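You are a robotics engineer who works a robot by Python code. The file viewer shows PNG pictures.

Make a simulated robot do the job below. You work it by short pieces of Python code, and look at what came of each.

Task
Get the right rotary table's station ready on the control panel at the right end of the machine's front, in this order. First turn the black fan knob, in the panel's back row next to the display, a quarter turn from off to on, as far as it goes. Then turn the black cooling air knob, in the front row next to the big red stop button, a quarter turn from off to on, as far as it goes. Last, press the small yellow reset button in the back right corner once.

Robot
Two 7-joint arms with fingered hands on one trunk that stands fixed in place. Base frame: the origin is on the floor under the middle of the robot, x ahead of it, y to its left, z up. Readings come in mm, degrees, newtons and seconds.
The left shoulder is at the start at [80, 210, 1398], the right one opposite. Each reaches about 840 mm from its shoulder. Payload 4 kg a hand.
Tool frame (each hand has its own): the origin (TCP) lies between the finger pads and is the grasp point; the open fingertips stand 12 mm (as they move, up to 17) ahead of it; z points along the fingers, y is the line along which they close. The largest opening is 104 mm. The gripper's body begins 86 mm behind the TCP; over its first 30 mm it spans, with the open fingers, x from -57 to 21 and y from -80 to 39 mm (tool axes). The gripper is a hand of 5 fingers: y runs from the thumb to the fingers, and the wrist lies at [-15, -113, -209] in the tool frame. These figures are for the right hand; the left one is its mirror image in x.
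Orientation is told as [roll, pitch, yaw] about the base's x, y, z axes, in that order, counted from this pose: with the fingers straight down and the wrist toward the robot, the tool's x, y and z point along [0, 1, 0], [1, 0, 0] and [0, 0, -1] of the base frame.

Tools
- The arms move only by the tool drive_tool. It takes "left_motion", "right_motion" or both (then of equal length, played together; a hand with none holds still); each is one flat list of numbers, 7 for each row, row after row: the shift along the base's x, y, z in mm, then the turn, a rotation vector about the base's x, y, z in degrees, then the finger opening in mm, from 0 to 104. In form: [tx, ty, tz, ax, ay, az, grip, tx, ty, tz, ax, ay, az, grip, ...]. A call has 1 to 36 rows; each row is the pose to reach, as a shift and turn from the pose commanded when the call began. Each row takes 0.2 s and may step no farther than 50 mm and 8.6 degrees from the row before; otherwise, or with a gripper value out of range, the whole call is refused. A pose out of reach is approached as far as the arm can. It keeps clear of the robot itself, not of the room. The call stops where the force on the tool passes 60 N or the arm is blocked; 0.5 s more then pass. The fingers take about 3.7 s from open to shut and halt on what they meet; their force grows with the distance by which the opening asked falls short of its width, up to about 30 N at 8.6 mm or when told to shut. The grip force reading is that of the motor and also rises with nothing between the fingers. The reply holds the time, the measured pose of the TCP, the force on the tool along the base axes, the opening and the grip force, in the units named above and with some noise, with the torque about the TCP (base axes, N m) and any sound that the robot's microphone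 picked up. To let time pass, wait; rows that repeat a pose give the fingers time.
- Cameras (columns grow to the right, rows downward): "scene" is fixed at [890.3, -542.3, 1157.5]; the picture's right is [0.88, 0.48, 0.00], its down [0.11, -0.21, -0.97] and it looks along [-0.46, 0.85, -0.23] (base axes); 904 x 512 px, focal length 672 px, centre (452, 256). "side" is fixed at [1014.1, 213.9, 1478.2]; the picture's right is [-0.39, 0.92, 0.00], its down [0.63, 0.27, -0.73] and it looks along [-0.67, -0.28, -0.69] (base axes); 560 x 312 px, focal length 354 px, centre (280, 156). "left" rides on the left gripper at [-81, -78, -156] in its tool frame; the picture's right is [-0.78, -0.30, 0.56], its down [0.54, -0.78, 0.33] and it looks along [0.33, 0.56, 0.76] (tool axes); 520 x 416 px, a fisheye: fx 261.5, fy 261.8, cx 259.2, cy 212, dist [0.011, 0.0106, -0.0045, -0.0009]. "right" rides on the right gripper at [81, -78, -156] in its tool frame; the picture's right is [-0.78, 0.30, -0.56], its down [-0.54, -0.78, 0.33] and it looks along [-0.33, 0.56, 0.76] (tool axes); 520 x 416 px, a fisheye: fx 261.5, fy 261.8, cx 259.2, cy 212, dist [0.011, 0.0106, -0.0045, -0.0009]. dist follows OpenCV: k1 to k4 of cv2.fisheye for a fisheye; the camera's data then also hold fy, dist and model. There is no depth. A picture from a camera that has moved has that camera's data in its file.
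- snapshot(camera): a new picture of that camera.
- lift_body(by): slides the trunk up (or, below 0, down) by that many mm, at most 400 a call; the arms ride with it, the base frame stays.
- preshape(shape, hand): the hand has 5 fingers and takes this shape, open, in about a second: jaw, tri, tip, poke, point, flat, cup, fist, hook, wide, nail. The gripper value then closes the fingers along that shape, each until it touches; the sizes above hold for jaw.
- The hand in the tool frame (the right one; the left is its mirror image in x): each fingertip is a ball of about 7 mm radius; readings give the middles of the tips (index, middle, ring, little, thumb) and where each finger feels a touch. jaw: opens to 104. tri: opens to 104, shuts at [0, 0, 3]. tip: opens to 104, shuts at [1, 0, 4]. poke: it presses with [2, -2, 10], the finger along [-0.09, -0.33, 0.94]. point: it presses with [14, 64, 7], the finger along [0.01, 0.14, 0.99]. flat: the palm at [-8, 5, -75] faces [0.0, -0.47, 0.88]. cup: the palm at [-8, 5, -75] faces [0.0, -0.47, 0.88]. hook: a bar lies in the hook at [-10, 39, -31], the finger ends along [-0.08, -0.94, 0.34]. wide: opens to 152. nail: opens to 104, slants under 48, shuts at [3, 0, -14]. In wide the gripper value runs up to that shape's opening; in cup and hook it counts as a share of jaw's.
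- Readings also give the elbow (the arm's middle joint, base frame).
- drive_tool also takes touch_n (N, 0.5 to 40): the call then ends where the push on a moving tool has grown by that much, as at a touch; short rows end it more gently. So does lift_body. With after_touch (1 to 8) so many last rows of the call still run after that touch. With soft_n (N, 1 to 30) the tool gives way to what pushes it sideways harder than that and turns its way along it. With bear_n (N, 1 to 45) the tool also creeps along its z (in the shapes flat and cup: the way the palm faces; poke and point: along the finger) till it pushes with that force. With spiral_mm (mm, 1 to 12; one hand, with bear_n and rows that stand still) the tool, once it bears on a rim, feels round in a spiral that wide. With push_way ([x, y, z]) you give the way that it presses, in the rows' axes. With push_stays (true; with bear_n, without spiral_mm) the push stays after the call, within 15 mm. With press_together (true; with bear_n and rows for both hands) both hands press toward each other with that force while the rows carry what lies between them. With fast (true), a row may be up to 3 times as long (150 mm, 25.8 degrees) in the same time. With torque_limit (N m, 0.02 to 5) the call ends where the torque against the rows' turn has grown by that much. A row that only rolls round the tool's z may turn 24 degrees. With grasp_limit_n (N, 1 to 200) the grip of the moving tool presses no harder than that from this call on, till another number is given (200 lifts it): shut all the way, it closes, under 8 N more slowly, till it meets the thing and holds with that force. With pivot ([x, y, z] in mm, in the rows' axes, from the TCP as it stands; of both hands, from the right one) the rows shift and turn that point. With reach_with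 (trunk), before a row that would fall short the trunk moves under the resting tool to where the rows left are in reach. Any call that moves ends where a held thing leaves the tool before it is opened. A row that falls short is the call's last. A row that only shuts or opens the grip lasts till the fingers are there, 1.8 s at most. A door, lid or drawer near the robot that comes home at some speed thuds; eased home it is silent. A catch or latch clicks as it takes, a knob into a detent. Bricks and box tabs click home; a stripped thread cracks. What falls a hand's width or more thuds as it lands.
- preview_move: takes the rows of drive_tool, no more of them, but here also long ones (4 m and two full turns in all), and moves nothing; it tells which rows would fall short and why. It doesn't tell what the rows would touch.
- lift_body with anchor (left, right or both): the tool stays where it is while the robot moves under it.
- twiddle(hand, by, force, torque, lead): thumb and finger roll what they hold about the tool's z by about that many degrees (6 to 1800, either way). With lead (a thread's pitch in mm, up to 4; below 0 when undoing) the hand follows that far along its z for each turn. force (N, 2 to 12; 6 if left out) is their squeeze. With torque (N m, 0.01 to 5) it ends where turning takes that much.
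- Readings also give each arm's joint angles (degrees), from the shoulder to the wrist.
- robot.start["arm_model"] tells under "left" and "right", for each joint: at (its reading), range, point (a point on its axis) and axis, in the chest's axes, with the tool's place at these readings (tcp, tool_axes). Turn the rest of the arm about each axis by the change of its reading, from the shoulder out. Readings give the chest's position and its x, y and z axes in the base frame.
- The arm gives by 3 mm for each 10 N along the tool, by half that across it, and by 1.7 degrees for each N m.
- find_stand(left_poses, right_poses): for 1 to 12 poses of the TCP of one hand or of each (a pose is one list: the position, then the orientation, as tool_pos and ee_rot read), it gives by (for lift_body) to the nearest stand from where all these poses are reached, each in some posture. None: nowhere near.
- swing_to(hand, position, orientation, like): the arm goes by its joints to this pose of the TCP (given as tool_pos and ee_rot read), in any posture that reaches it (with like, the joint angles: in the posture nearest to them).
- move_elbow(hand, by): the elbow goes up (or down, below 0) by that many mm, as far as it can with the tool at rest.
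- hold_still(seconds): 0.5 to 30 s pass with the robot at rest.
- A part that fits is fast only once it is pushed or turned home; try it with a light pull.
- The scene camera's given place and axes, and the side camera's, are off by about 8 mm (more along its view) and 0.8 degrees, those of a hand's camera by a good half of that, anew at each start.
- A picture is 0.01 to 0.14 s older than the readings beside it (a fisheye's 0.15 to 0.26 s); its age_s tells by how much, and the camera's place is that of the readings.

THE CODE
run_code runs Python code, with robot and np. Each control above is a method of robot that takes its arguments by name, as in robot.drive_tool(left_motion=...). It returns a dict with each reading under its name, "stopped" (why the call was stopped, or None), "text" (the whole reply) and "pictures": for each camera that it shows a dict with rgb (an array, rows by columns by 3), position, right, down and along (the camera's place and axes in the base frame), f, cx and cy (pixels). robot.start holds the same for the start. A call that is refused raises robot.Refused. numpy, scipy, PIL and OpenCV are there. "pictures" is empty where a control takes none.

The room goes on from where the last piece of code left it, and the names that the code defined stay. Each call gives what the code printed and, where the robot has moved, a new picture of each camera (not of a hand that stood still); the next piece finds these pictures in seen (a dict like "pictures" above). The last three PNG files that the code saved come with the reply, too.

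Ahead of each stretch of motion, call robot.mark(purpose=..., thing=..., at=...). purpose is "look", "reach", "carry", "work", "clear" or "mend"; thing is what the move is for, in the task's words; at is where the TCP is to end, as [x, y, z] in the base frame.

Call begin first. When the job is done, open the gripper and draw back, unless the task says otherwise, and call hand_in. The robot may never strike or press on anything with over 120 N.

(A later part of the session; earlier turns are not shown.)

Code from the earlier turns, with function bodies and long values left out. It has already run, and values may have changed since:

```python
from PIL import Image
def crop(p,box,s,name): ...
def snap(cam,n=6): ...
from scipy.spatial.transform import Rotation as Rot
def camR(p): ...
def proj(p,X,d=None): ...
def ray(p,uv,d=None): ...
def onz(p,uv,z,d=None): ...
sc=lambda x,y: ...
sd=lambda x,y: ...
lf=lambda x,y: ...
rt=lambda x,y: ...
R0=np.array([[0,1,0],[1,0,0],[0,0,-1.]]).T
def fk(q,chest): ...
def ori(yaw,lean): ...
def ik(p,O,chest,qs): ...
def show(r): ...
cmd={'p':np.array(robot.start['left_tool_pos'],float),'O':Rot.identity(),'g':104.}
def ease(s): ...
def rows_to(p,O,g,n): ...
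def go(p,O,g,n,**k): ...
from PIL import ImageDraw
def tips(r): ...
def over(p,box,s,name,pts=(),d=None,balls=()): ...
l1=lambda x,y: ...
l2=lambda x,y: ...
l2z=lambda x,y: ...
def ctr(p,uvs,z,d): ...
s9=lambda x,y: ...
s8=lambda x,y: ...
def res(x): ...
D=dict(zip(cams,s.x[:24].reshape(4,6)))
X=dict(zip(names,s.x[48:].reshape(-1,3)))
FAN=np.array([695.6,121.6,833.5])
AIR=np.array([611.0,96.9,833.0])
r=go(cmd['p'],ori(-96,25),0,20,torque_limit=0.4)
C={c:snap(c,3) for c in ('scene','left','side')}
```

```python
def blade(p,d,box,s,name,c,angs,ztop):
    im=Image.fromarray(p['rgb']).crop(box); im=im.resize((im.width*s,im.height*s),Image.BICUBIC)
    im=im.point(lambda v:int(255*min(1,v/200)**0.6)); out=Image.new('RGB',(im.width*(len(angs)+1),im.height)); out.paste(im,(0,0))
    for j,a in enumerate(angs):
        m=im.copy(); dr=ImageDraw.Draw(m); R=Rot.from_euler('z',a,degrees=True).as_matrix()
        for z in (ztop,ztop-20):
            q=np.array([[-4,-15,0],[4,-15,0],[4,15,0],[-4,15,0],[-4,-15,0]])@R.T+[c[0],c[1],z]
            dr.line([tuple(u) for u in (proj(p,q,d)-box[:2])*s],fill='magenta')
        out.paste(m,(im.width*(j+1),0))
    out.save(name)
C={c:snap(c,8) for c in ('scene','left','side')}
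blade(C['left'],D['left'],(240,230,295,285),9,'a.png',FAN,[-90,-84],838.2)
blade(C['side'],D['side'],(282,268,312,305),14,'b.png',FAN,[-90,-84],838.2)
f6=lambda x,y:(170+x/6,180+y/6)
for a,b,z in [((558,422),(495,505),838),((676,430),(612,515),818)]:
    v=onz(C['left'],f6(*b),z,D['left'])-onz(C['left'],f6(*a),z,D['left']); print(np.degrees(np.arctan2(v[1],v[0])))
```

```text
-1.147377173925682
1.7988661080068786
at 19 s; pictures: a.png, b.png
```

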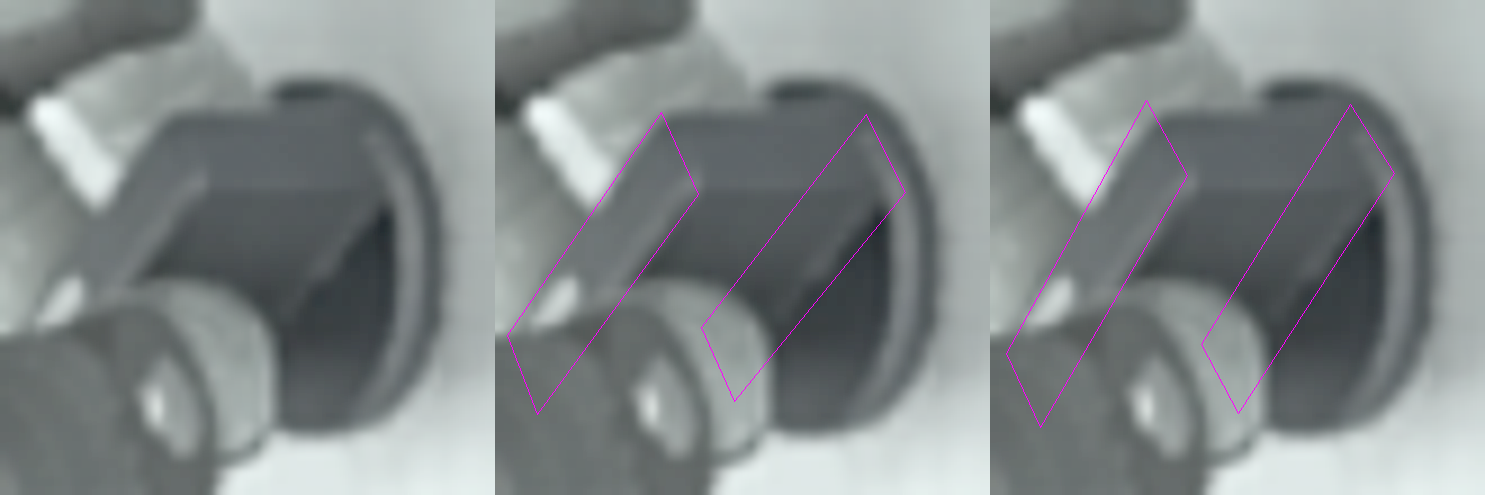

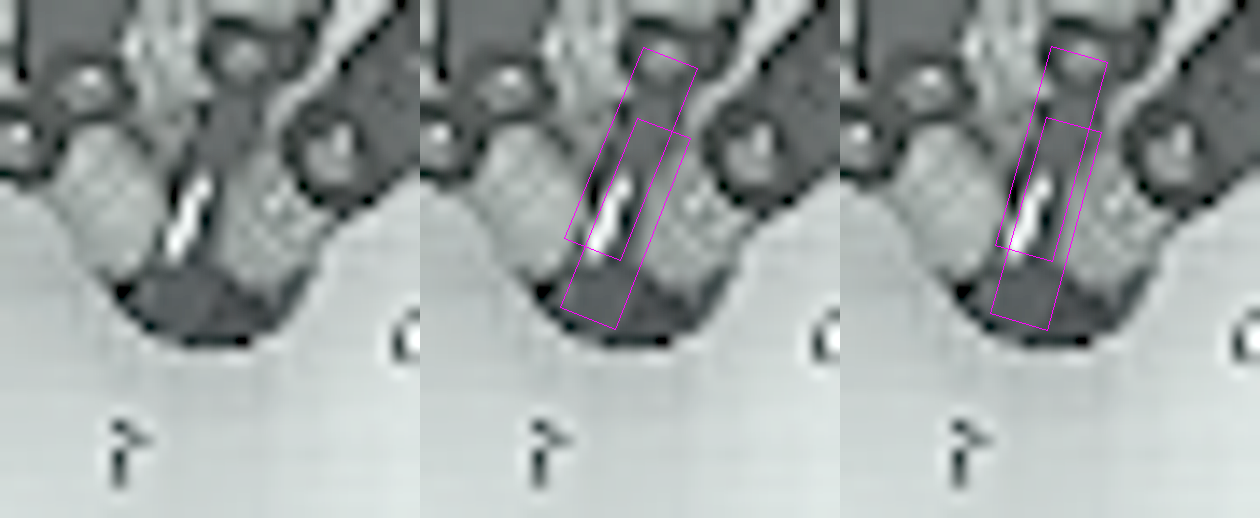

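```python
robot.mark(purpose='clear',thing='black fan knob',at=[695.5,121,860])
rows=[0,0,0,0,0,0,24]
for i in range(1,4): rows+=[0,0,26*i/3,0,0,2*i,24]
r=robot.drive_tool(left_motion=rows); show(r)
cmd['p']=np.array([695.0,121.8,860.3]); cmd['O']=ori(-90,25)
if r['stopped'] is None:
    robot.mark(purpose='reach',thing='black cooling air knob',at=[610.4,97,834.2])
    rows=[]; n=17
    for i in range(1,n+1):
        s_=ease(i/n); rows+=[-84.6*s_,-24.8*s_,12*np.sin(np.pi*i/n),0,0,90*s_,24]
    rows=[float(v) for v in rows]
    pv=robot.preview_move(left_motion=rows)['text']; print(pv)
    if pv.startswith('every'):
        r=robot.drive_tool(left_motion=rows); show(r)
        cmd['p']=cmd['p']+[-84.6,-24.8,0]; cmd['O']=ori(0,25)
C={c:snap(c,5) for c in ('scene','left','side')}
T=tips(r)
over(C['scene'],(460,330,620,425),7,'a.png',[X['air'],X['fan']],D['scene'],T[[0,1,4]])
over(C['left'],(170,130,370,330),5,'b.png',[X['air'],X['fan']],D['left'],T[[0,1,4]])
blade(C['side'],D['side'],(282,268,312,305),14,'c.png',FAN,[-90,-84],838.2)
```

```text
t: 21.2
left_tool_pos: [693.7, 120.3, 861.5]
left_ee_rot: [24.9, -0.1, -90.0]
left_ft_force: [-0.5, 0.8, -0.2]
left_wrist_torque: [0.0, -0.03, -0.02]
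left_finger_gap: 24.3
left_grasp_force: 0.1
left_shape: tri
left_fingertips: [[-6.9, 18.5, 3.5], [8.4, 19.7, 4.6], [25.4, -6.7, -55.5], [35.6, -8.2, -61.5], [0.2, -20.5, 3.0]]
left_joint angles: [6.7, 60.2, -10.8, 42.4, 47.1, -79.2, -97.3]
left_elbow: [328.4, 238.7, 976.5]
left joints allow a turn about the tool's z of: [30.0, -200.0]
trunk travel left (down, up): [-518.0, 322.0]
chest position: [2.5, 0.2, 1142.8]
every row is in reach
left fingertips at the last pose, as now bent (base frame): [[629.0, 91.0, 854.0], [629.0, 106.0, 862.0], [603.0, 96.0, 922.0], [601.0, 103.0, 933.0], [590.0, 98.0, 859.0]]
t: 24.9
left_tool_pos: [611.5, 96.5, 861.2]
left_ee_rot: [25.1, -0.1, -0.1]
left_ft_force: [0.2, -0.4, 1.1]
left_wrist_torque: [0.03, 0.01, -0.01]
left_finger_gap: 24.3
left_grasp_force: 0.1
left_shape: tri
left_fingertips: [[-6.9, 18.5, 3.5], [8.4, 19.7, 4.6], [25.4, -6.7, -55.5], [35.6, -8.2, -61.5], [0.2, -20.5, 3.0]]
left_joint angles: [-15.0, 44.6, -16.1, 71.4, -24.9, -89.5, 15.0]
left_elbow: [275.5, 164.3, 917.6]
left joints allow a turn about the tool's z of: [110.0, -80.0]
trunk travel left (down, up): [-518.0, 322.0]
chest position: [2.2, -0.2, 1142.8]
at 25 s; pictures: scene, left, side, a.png, b.png, c.png
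```

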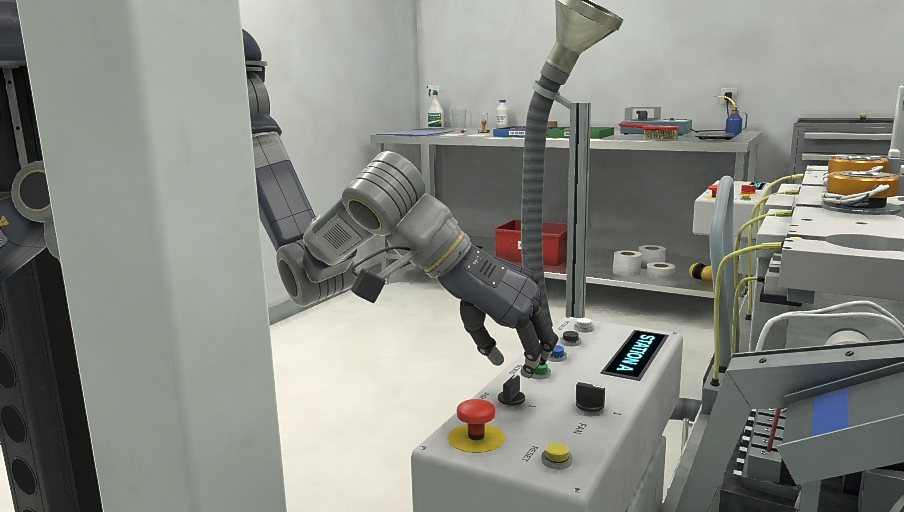

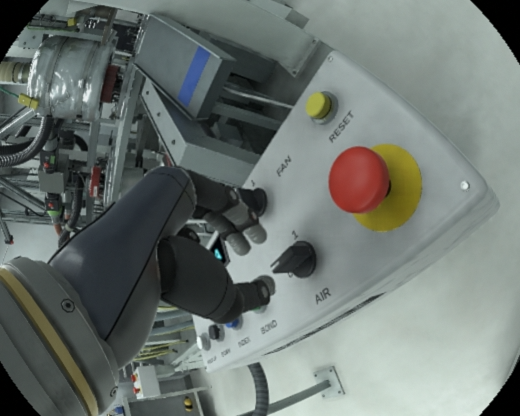

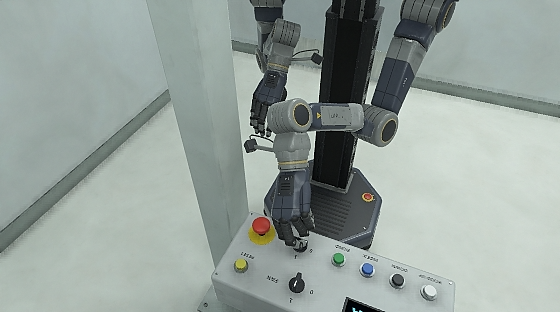

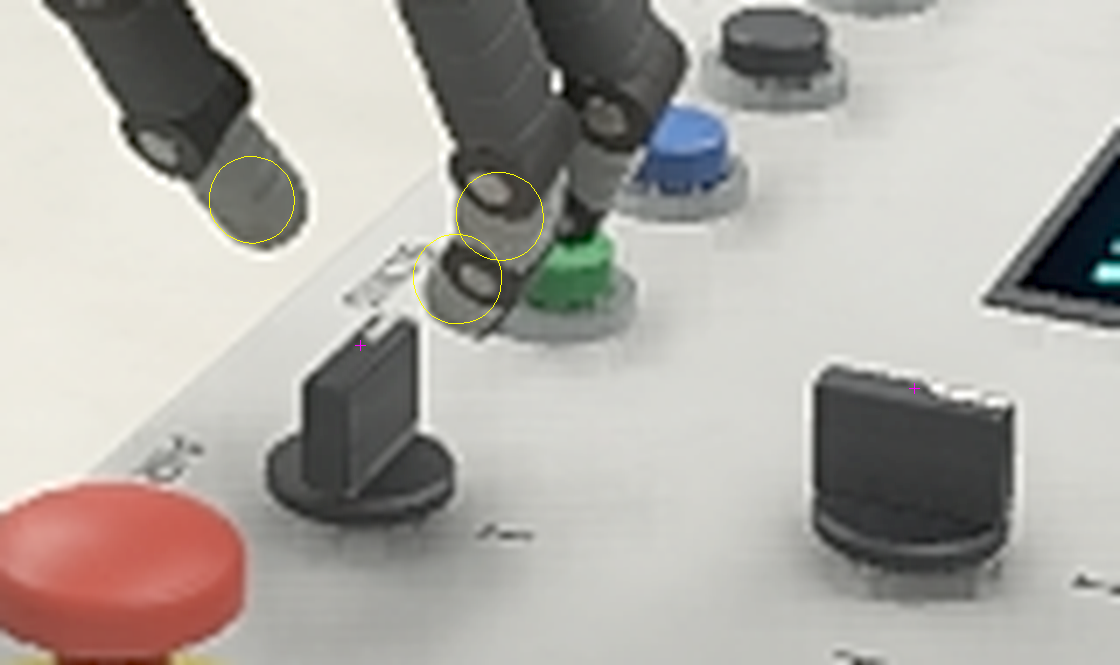

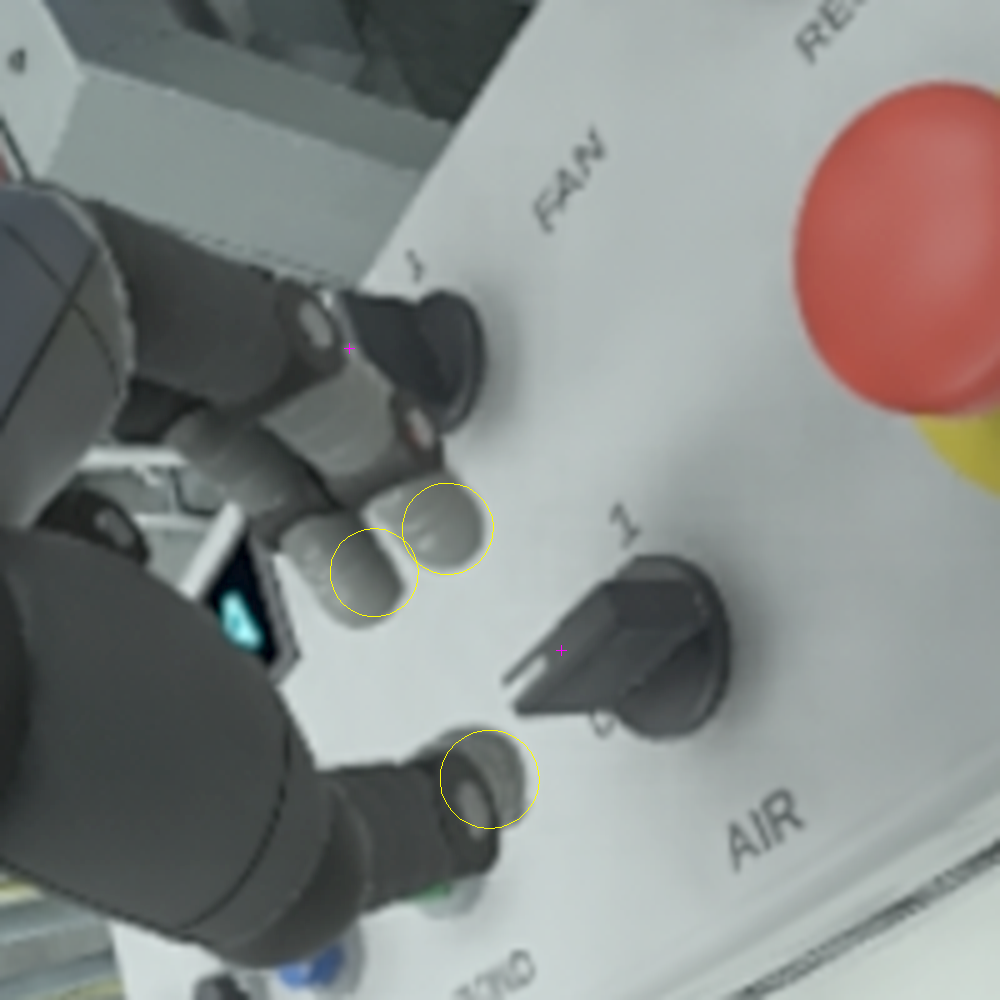

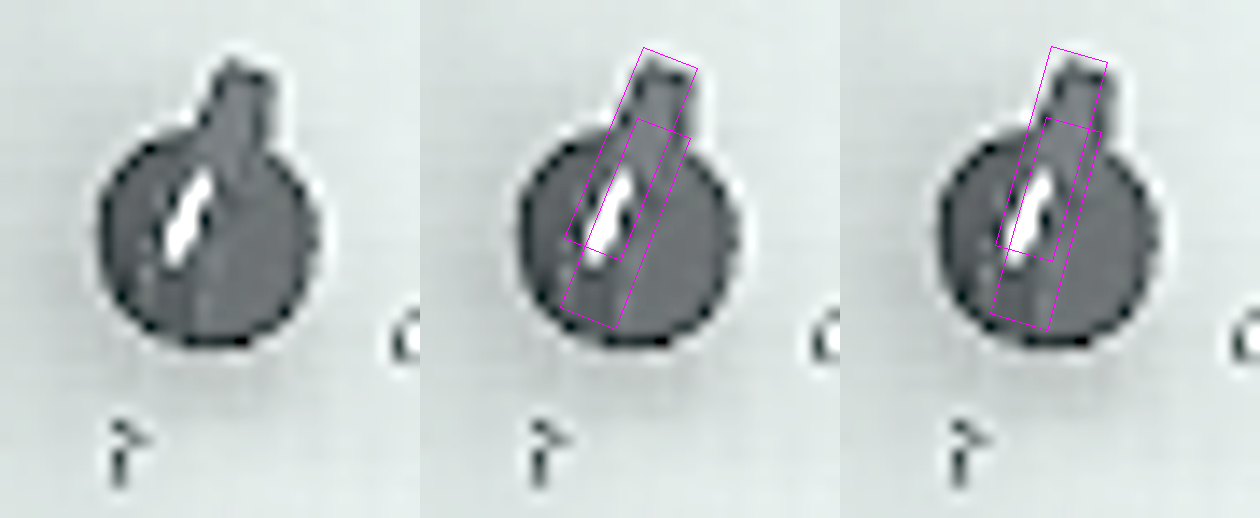

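```python
r=go(cmd['p']+[-0.7,0.3,-26],ori(0,25),24,4,touch_n=4); show(r)
if r['stopped'] is None:
    r=robot.drive_tool(left_motion=[0,0,0,0,0,0,0]*2,grasp_limit_n=20); show(r)
    print(robot.preview_move(left_motion=rows_to(cmd['p'],ori(-97,25),0,20))['text'])
C={c:snap(c,3) for c in ('scene','left')}
over(C['scene'],(450,330,580,425),8,'a.png')
over(C['left'],(170,180,320,320),6,'b.png')
```

```text
t: 26.5
left_tool_pos: [610.4, 96.2, 835.3]
left_ee_rot: [25.1, 0.0, -0.2]
left_ft_force: [-0.1, 0.6, 0.3]
left_wrist_torque: [0.01, 0.02, 0.02]
left_finger_gap: 24.3
left_grasp_force: 0.0
left_shape: tri
left_fingertips: [[-6.9, 18.5, 3.5], [8.4, 19.7, 4.6], [25.4, -6.7, -55.5], [35.6, -8.2, -61.5], [0.2, -20.5, 3.0]]
left_joint angles: [-14.8, 42.1, -16.4, 70.1, -25.4, -86.2, 16.8]
left_elbow: [261.4, 170.3, 910.6]
left joints allow a turn about the tool's z of: [110.0, -80.0]
trunk travel left (down, up): [-518.0, 322.0]
chest position: [2.1, -0.3, 1142.8]
t: 28.4
left_tool_pos: [610.8, 97.4, 836.3]
left_ee_rot: [25.0, -0.2, 0.0]
left_ft_force: [3.8, 1.2, 0.7]
left_mean force: [1.85, 0.3, 0.07]
left_wrist_torque: [0.0, -0.09, 0.04]
left_finger_gap: 1.4
left_grasp_force: 19.7
left_shape: tri
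left_fingertips: [[-11.1, 6.5, 5.4], [6.9, 8.2, 3.9], [25.7, -6.7, -61.8], [35.8, -7.1, -68.1], [-0.7, -10.0, 2.5]]
left_touch: [[-11.0, 2.5, 4.8], [7.1, 4.0, 3.8], -, -, [-1.3, -5.0, 2.6]]
left_joint angles: [-14.7, 42.1, -16.4, 70.2, -25.6, -86.2, 16.9]
left_elbow: [261.4, 170.3, 910.6]
left joints allow a turn about the tool's z of: [110.0, -80.0]
trunk travel left (down, up): [-518.0, 322.0]
chest position: [2.8, 0.0, 1142.8]
every row is in reach
left fingertips at the last pose, as now bent (base frame): [[601.0, 91.0, 826.0], [617.0, 88.0, 835.0], [607.0, 104.0, 902.0], [614.0, 103.0, 912.0], [611.0, 107.0, 832.0]]
at 28 s; pictures: scene, left, side, a.png, b.png
```

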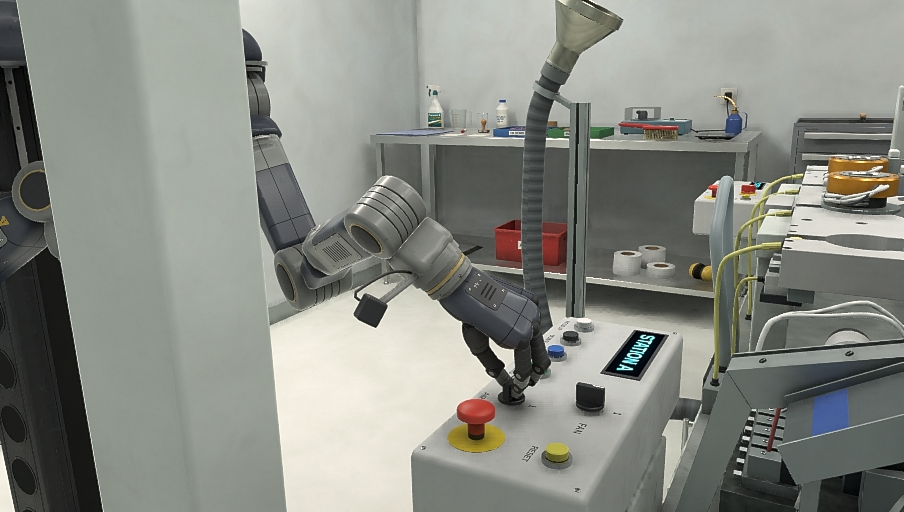

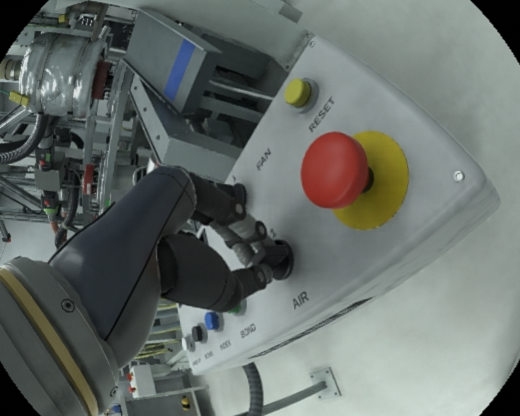

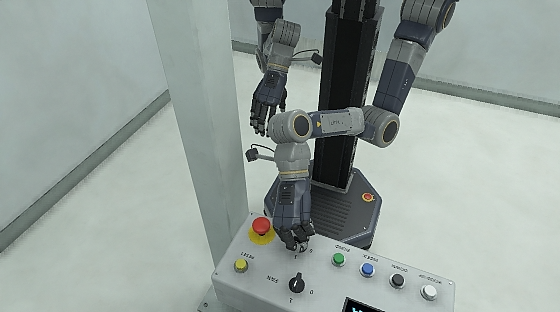

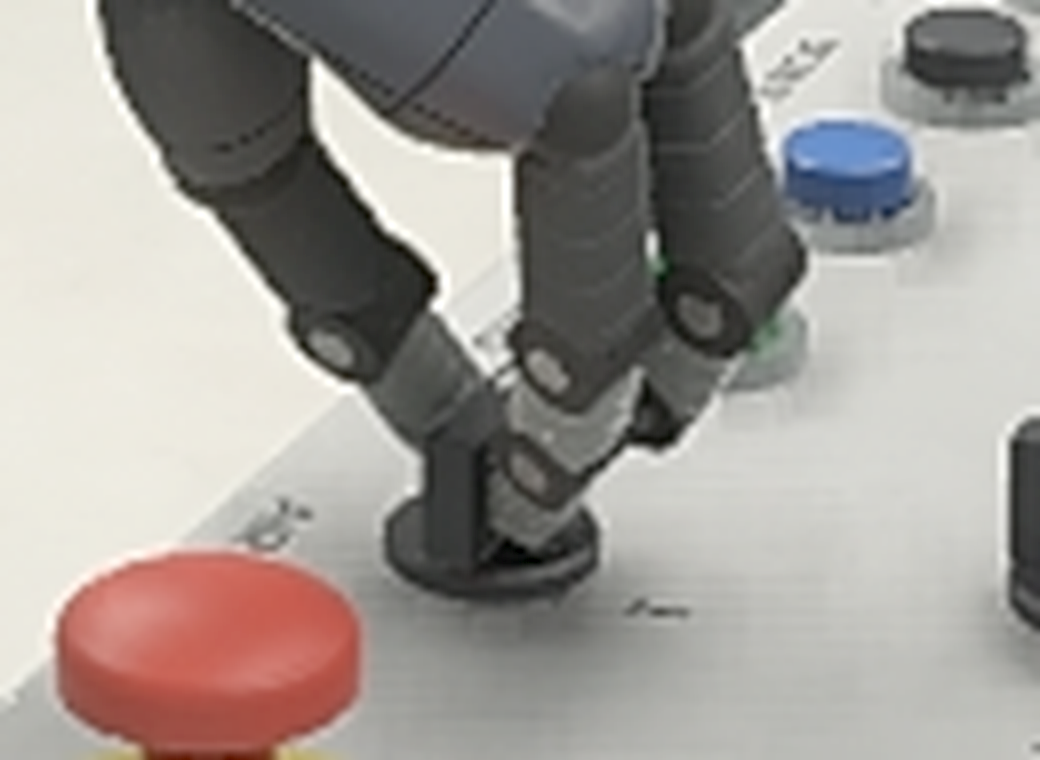

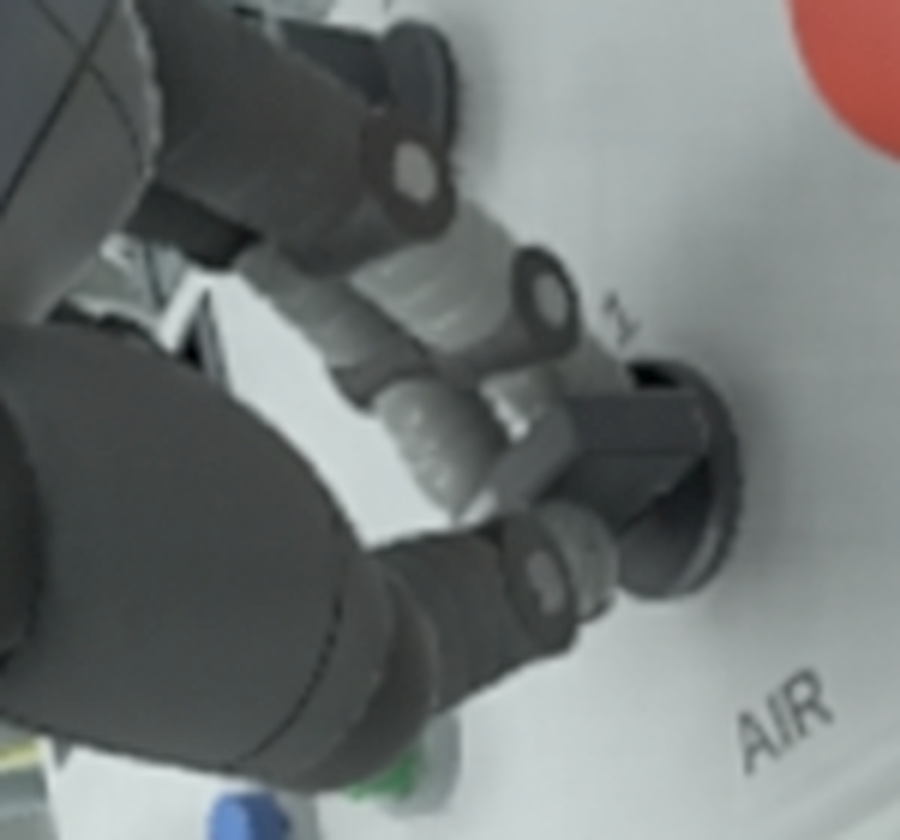

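```python
robot.mark(purpose='work',thing='black cooling air knob',at=[610.3,97,835])
r=go(cmd['p']+[-0.3,0.3,0],ori(-96,25),0,18,torque_limit=0.4); show(r)
C={c:snap(c,6) for c in ('scene','left','side')}
over(C['scene'],(450,330,580,425),8,'a.png')
blade(C['left'],D['left'],(240,230,295,285),9,'b.png',AIR,[-90,-84],837.5)
blade(C['side'],D['side'],(285,225,315,262),14,'c.png',AIR,[-90,-84],837.5)
```

```text
t: 32.5
left_tool_pos: [611.5, 94.7, 835.2]
left_ee_rot: [25.3, -0.3, -96.0]
left_ft_force: [6.5, -5.7, 0.7]
left_wrist_torque: [-0.04, 0.0, 0.03]
left_finger_gap: 2.5
left_grasp_force: 20.3
left_shape: tri
left_fingertips: [[-7.2, 9.2, 4.4], [8.3, 7.6, 4.1], [24.3, -4.6, -64.8], [37.0, -4.9, -70.3], [-1.3, -8.5, 2.7]]
left_touch: [[-8.7, 5.3, 4.5], [8.0, 4.5, 4.1], -, -, [0.1, -3.5, 3.6]]
left_joint angles: [10.0, 44.0, -16.2, 67.0, 49.4, -85.3, -93.6]
left_elbow: [270.5, 249.1, 911.1]
left joints allow a turn about the tool's z of: [110.0, -260.0]
trunk travel left (down, up): [-518.0, 322.0]
chest position: [3.4, -0.5, 1143.2]
heard: click
at 33 s; pictures: scene, left, side, a.png, b.png, c.png
```

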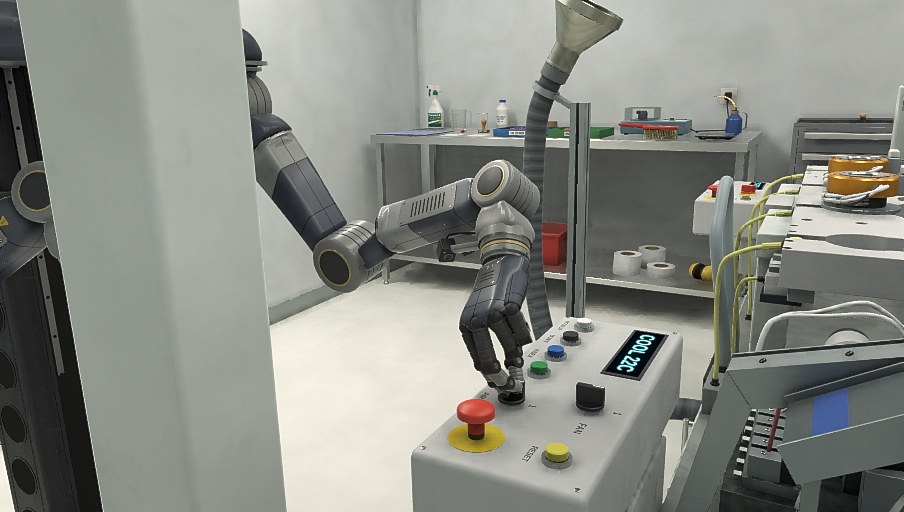

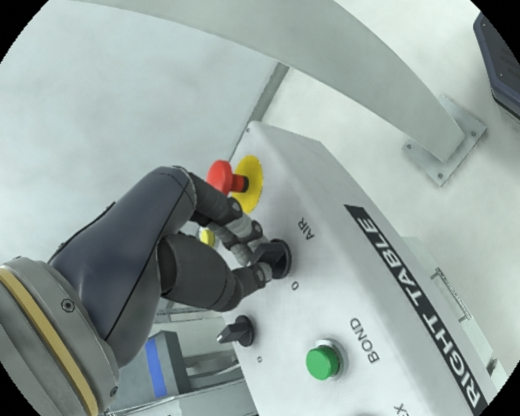

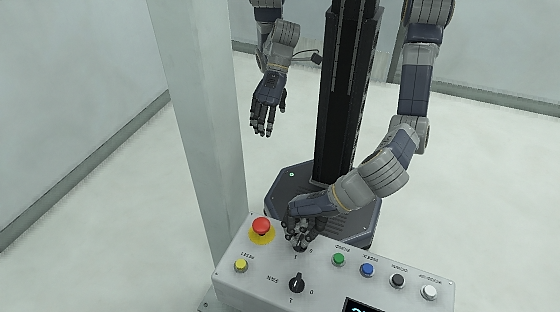

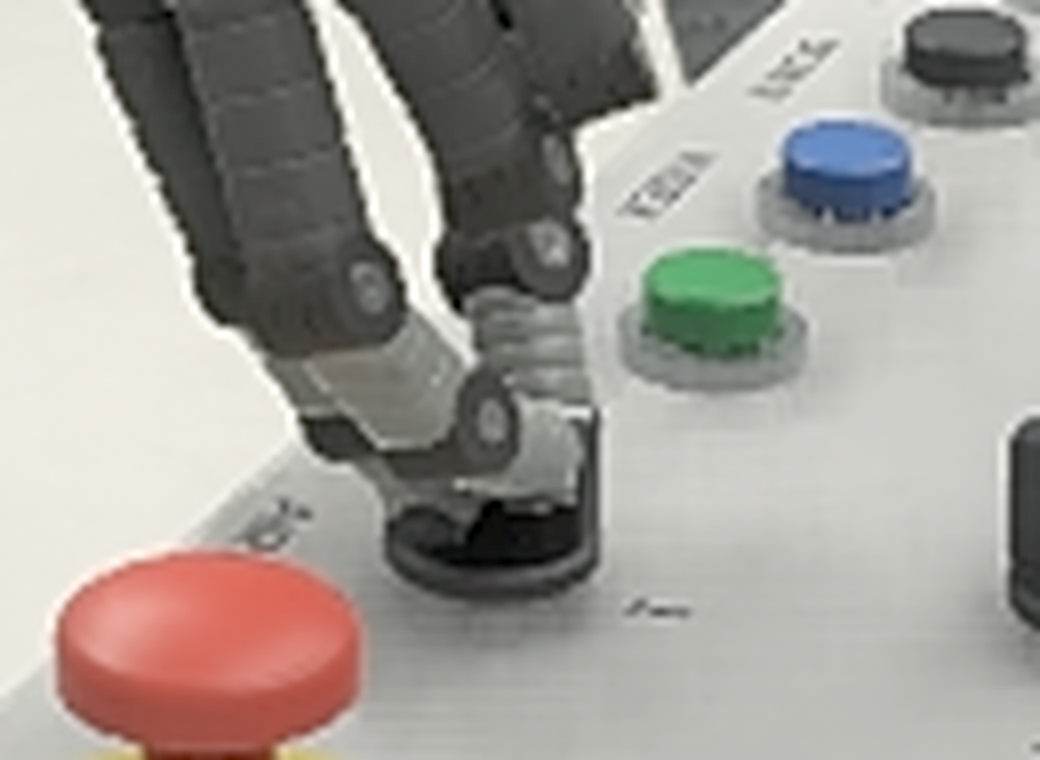

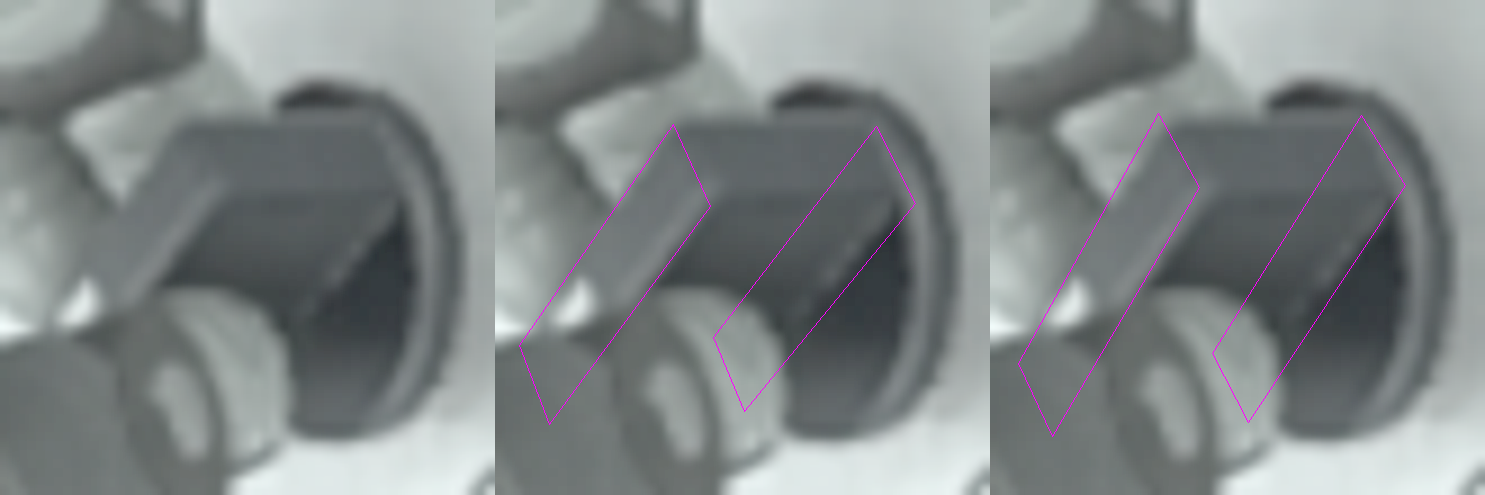

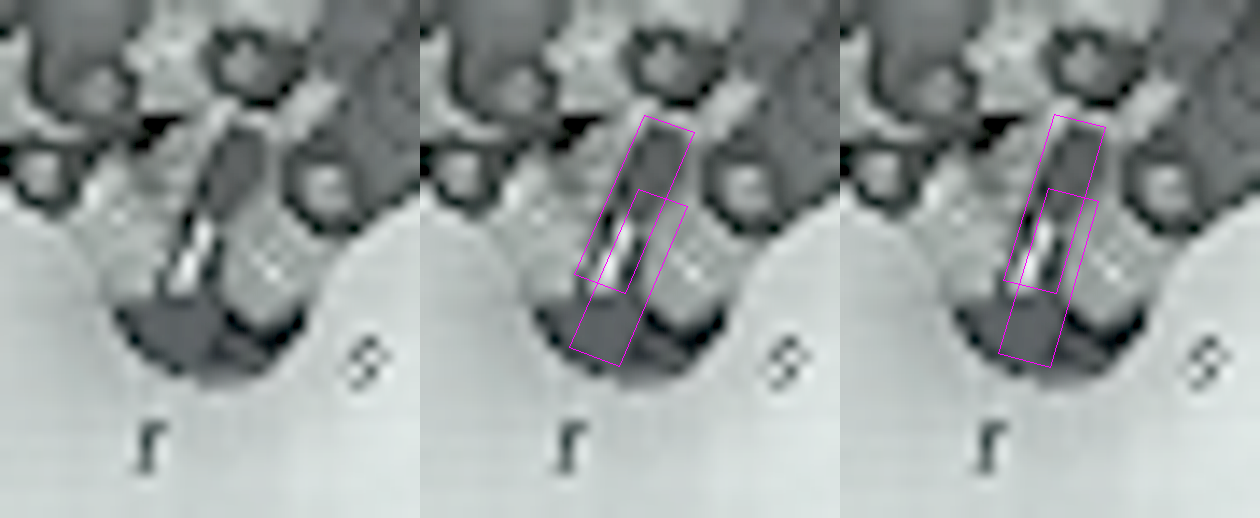

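```python
robot.mark(purpose='clear',thing='black cooling air knob',at=[610,96,868])
rows=[0,0,0,0,0,0,24]
for i in range(1,4): rows+=[0,0,33*i/3,0,0,2*i,24]
r=robot.drive_tool(left_motion=rows); show(r)
cmd['p']=cmd['p']+[0,0,33]; cmd['O']=ori(-90,25)
OP=Rot.from_euler('xyz',[0,-15,-55],degrees=True)
RP=OP.as_matrix()@R0
BTN=np.array([700.8,2.8,823.2])
tcp_touch=BTN+[0,0,7]-RP@np.array([-2.6,0.3,3.4]); print(tcp_touch)
if r['stopped'] is None:
    robot.mark(purpose='reach',thing='small yellow reset button',at=tcp_touch.tolist())
    tgt=tcp_touch+[0,0,45]
    n=11; rows=np.array(rows_to(tgt,OP,24,n)).reshape(-1,7); rows[:,2]+=10*np.sin(np.pi*np.arange(1,n+1)/n); rows=rows.ravel().tolist()
    pv=robot.preview_move(left_motion=rows+rows_to(tcp_touch-[0,0,10],OP,24,1))['text']; print(pv)
    if pv.startswith('every'):
        r=robot.drive_tool(left_motion=rows); cmd.update(p=tgt,O=OP); show(r)
        if r['stopped'] is None:
            r=robot.preshape(shape='poke',hand='left'); show(r)
C={c:snap(c,5) for c in ('scene','left','side')}
T=tips(r); print(T)
over(C['scene'],(450,350,620,480),6,'a.png',[BTN,BTN+[0,0,52]],D['scene'],T[[0]])
over(C['left'],(170,160,370,360),5,'b.png',[BTN,BTN+[0,0,52]],D['left'],T[[0]])
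blade(C['side'],D['side'],(285,225,315,262),14,'c.png',AIR,[-90,-84],837.5)
```

```text
t: 35.6
left_tool_pos: [609.3, 97.6, 868.9]
left_ee_rot: [24.9, 0.1, -90.0]
left_ft_force: [0.4, 1.0, -0.2]
left_wrist_torque: [-0.04, 0.0, 0.05]
left_finger_gap: 23.6
left_grasp_force: 0.1
left_shape: tri
left_fingertips: [[-8.7, 19.8, 4.3], [8.3, 19.5, 4.1], [25.2, -7.0, -54.3], [36.5, -7.4, -62.3], [-1.3, -19.7, 2.8]]
left_joint angles: [9.5, 45.0, -16.0, 72.6, 46.0, -86.9, -83.9]
left_elbow: [274.0, 247.7, 918.7]
left joints allow a turn about the tool's z of: [120.0, -260.0]
trunk travel left (down, up): [-518.0, 322.0]
chest position: [2.5, -0.1, 1142.3]
[702.3   5.2 833.4]
every row is in reach
left fingertips at the last pose, as now bent (base frame): [[707.0, -17.0, 826.0], [720.0, -7.0, 826.0], [711.0, 36.0, 876.0], [718.0, 45.0, 882.0], [691.0, 19.0, 816.0]]
t: 38.4
left_tool_pos: [703.2, 4.8, 879.7]
left_ee_rot: [0.0, -15.0, -55.2]
left_ft_force: [0.3, 0.2, 0.0]
left_wrist_torque: [-0.01, 0.0, 0.0]
left_finger_gap: 23.6
left_grasp_force: 0.0
left_shape: tri
left_fingertips: [[-8.7, 19.8, 4.3], [8.3, 19.5, 4.1], [25.2, -7.0, -54.3], [36.5, -7.4, -62.3], [-1.3, -19.7, 2.8]]
left_joint angles: [-4.2, 60.9, -6.7, 39.8, 45.1, -65.1, -51.9]
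left_elbow: [332.4, 193.7, 980.2]
left joints allow a turn about the tool's z of: [20.0, -120.0]
trunk travel left (down, up): [-518.0, 322.0]
chest position: [2.8, -0.3, 1142.3]
t: 40.0
left_tool_pos: [703.1, 5.0, 879.4]
left_ee_rot: [0.0, -15.0, -55.2]
left_ft_force: [0.1, 0.5, -0.7]
left_wrist_torque: [0.01, -0.05, -0.03]
left_finger_gap: 0.0
left_grasp_force: 0.0
left_shape: poke
left_fingertips: [[-1.6, 4.8, 3.9], [8.6, -4.0, -41.6], [25.4, -7.0, -52.3], [38.9, -8.7, -58.3], [-9.9, -0.2, -38.8]]
left_joint angles: [-4.2, 60.9, -6.7, 39.9, 45.1, -65.1, -52.0]
left_elbow: [332.4, 193.7, 980.2]
trunk travel left (down, up): [-518.0, 322.0]
chest position: [2.8, -0.2, 1142.3]
[[705.   -0.5 876.9]
 [701.8  21.9 918.5]
 [712.4  36.2 928.1]
 [721.6  46.5 933.5]
 [689.1   7.8 916.8]]
at 40 s; pictures: scene, left, side, a.png, b.png, c.png
```

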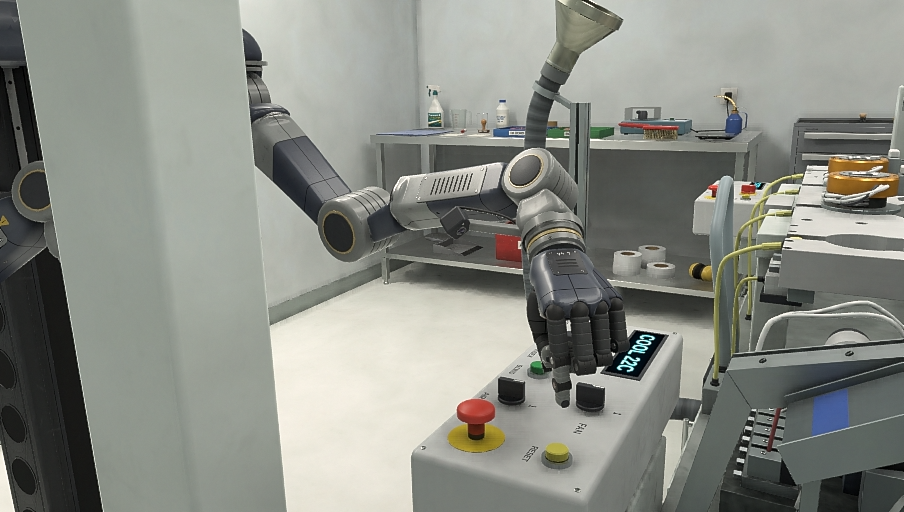

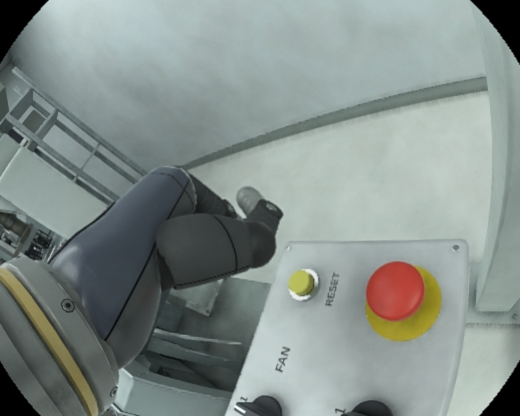

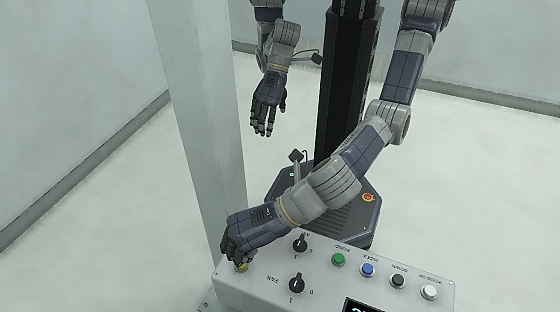

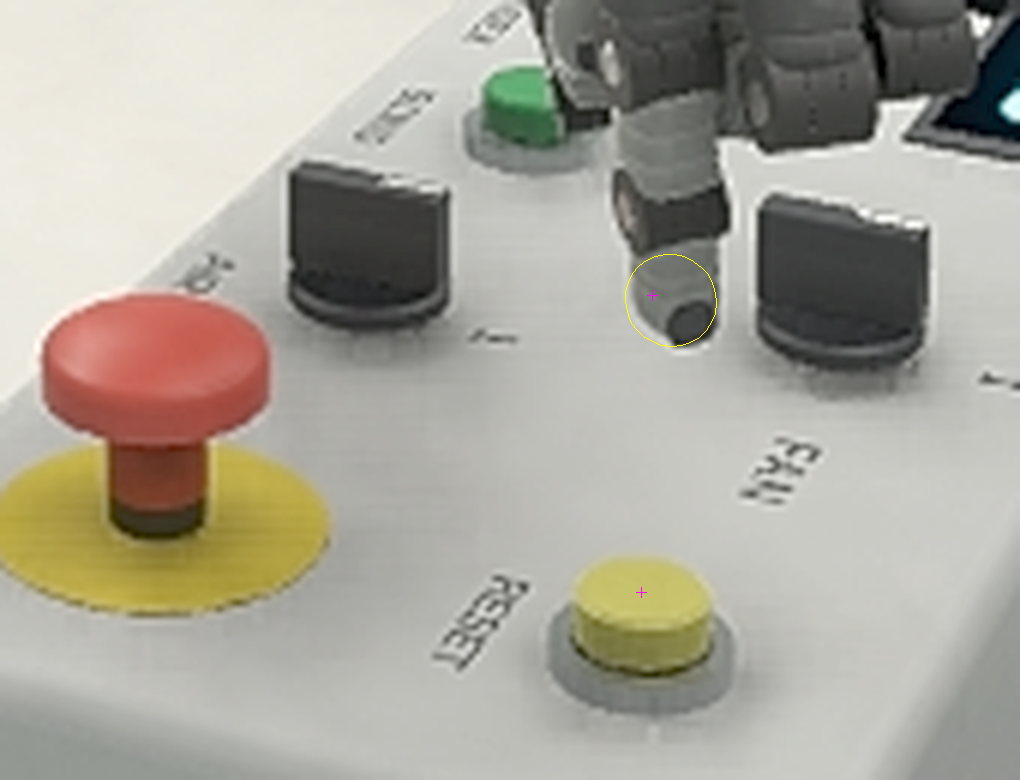

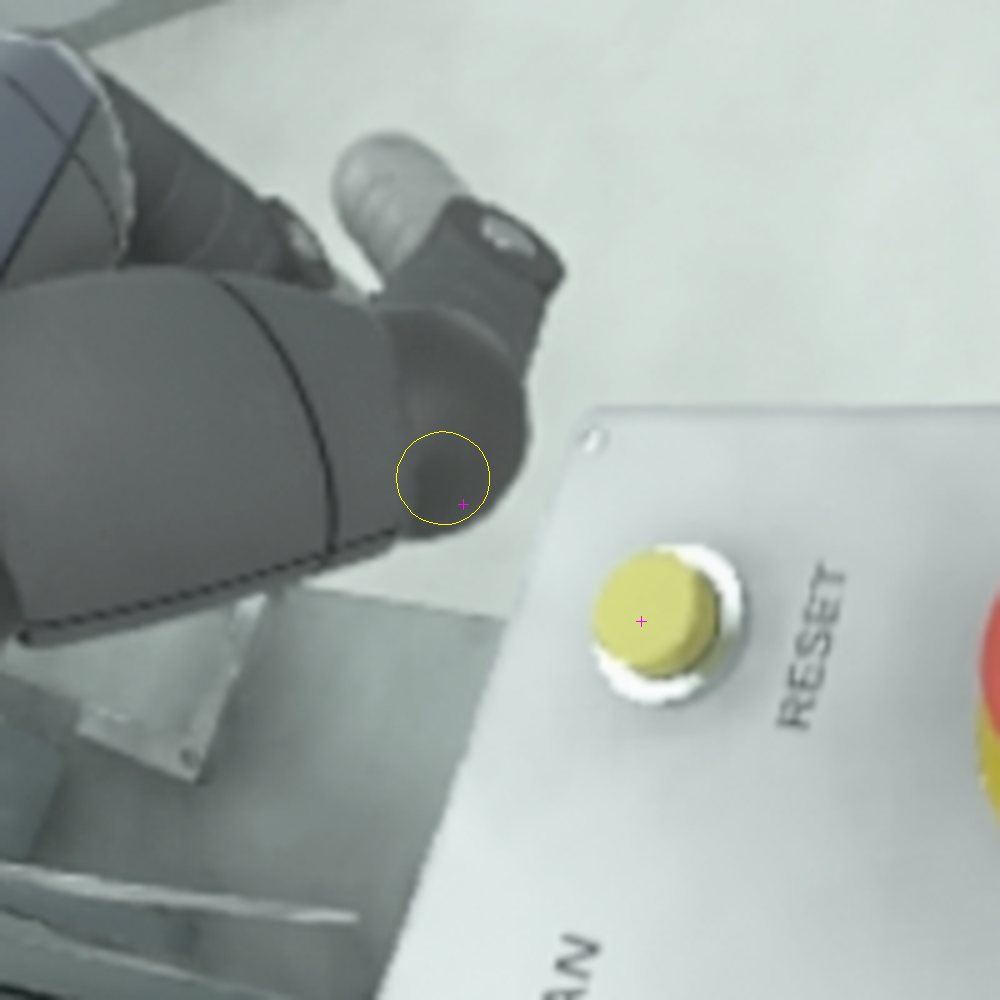

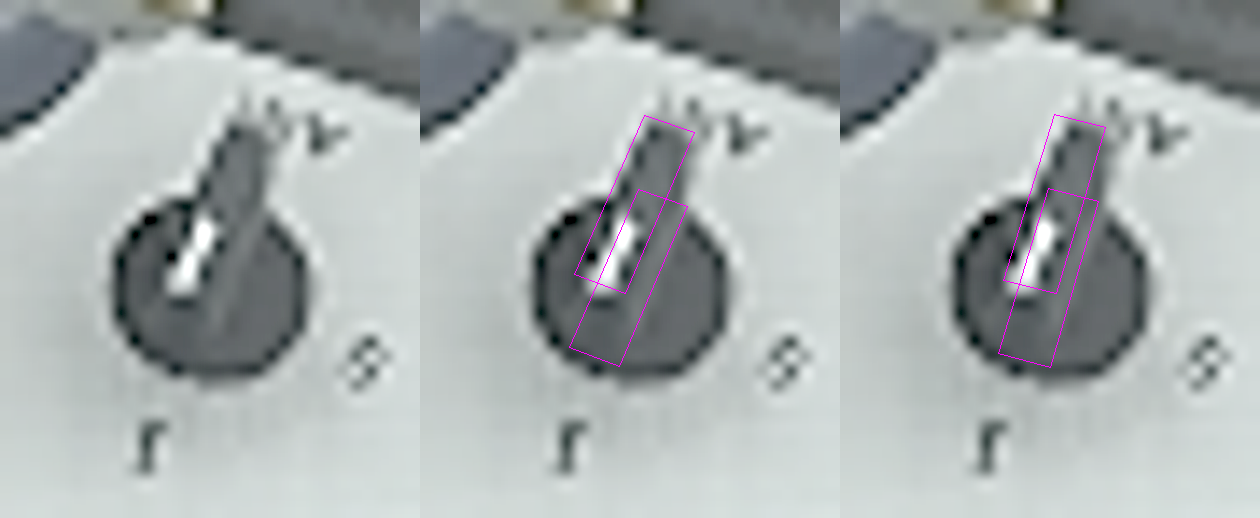

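```python
robot.mark(purpose='reach',thing='small yellow reset button',at=[699.3,7.5,838])
r=go(cmd['p']+[-3.8,2.5,-41],OP,0,5); show(r)
T=tips(r); print(T[0])
if r['stopped'] is None and np.linalg.norm(T[0,:2]-BTN[:2])<5 and 832<T[0,2]<840:
    robot.mark(purpose='work',thing='small yellow reset button',at=[699.3,7.5,828])
    rows=[]
    for z in [2.5,4.5,6,7,8,9,10,11,12,13,14]: rows+=[0,0,-z,0,0,0,0]
    r=robot.drive_tool(left_motion=rows,touch_n=9); show(r); print(tips(r)[0])
    over(r['pictures']['scene'],(510,320,680,480),6,'a.png')
```

```text
t: 41.5
left_tool_pos: [697.2, 7.8, 839.3]
left_ee_rot: [0.0, -15.0, -55.2]
left_ft_force: [0.4, 0.1, 0.0]
left_wrist_torque: [0.0, 0.02, 0.02]
left_finger_gap: 0.0
left_grasp_force: 0.0
left_shape: poke
left_fingertips: [[-3.5, -1.2, 2.9], [8.9, -4.1, -46.5], [25.5, -6.8, -54.6], [36.0, -7.8, -61.8], [-6.1, -2.3, -40.8]]
left_joint angles: [-4.3, 57.3, -6.1, 38.5, 46.1, -61.6, -56.0]
left_elbow: [323.0, 193.7, 963.2]
left joints allow a turn about the tool's z of: [20.0, -120.0]
trunk travel left (down, up): [-518.0, 322.0]
chest position: [2.8, -0.3, 1142.3]
[694.1   6.1 836.2]
at 41 s; pictures: scene, left, side
```

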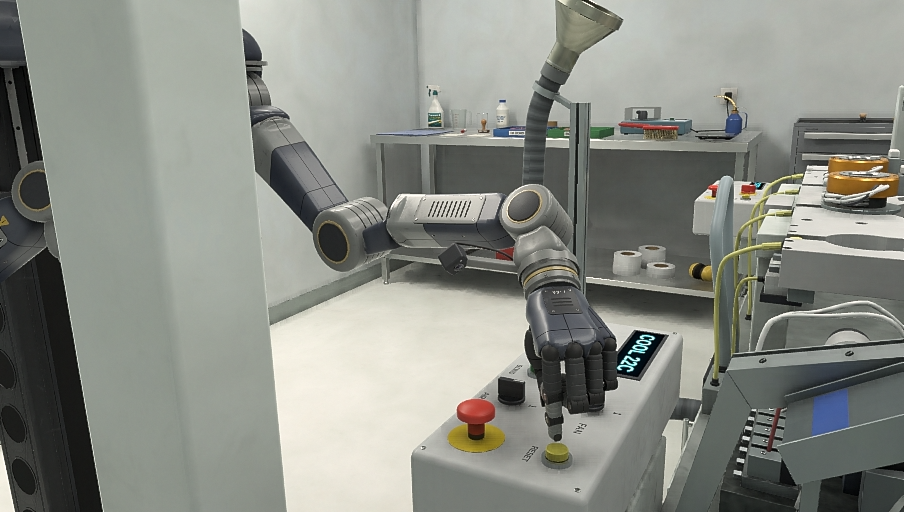

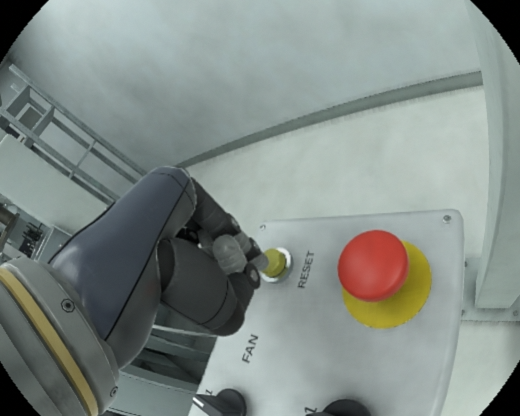

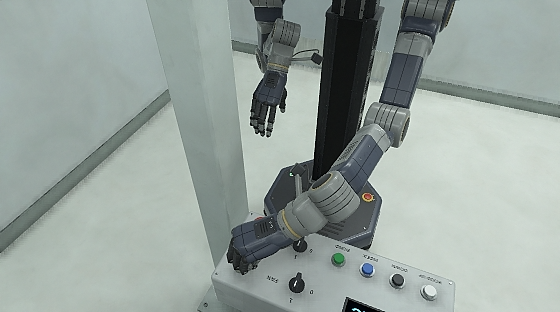

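```python
C={c:snap(c,5) for c in ('scene','left')}
over(C['scene'],(520,400,600,480),10,'a.png',[BTN,BTN+[0,0,13]],D['scene'],T[[0]])
over(C['left'],(210,210,310,310),8,'b.png',[BTN,BTN+[0,0,13]],D['left'],T[[0]])
```

```text
at 41 s; pictures: a.png, b.png
```

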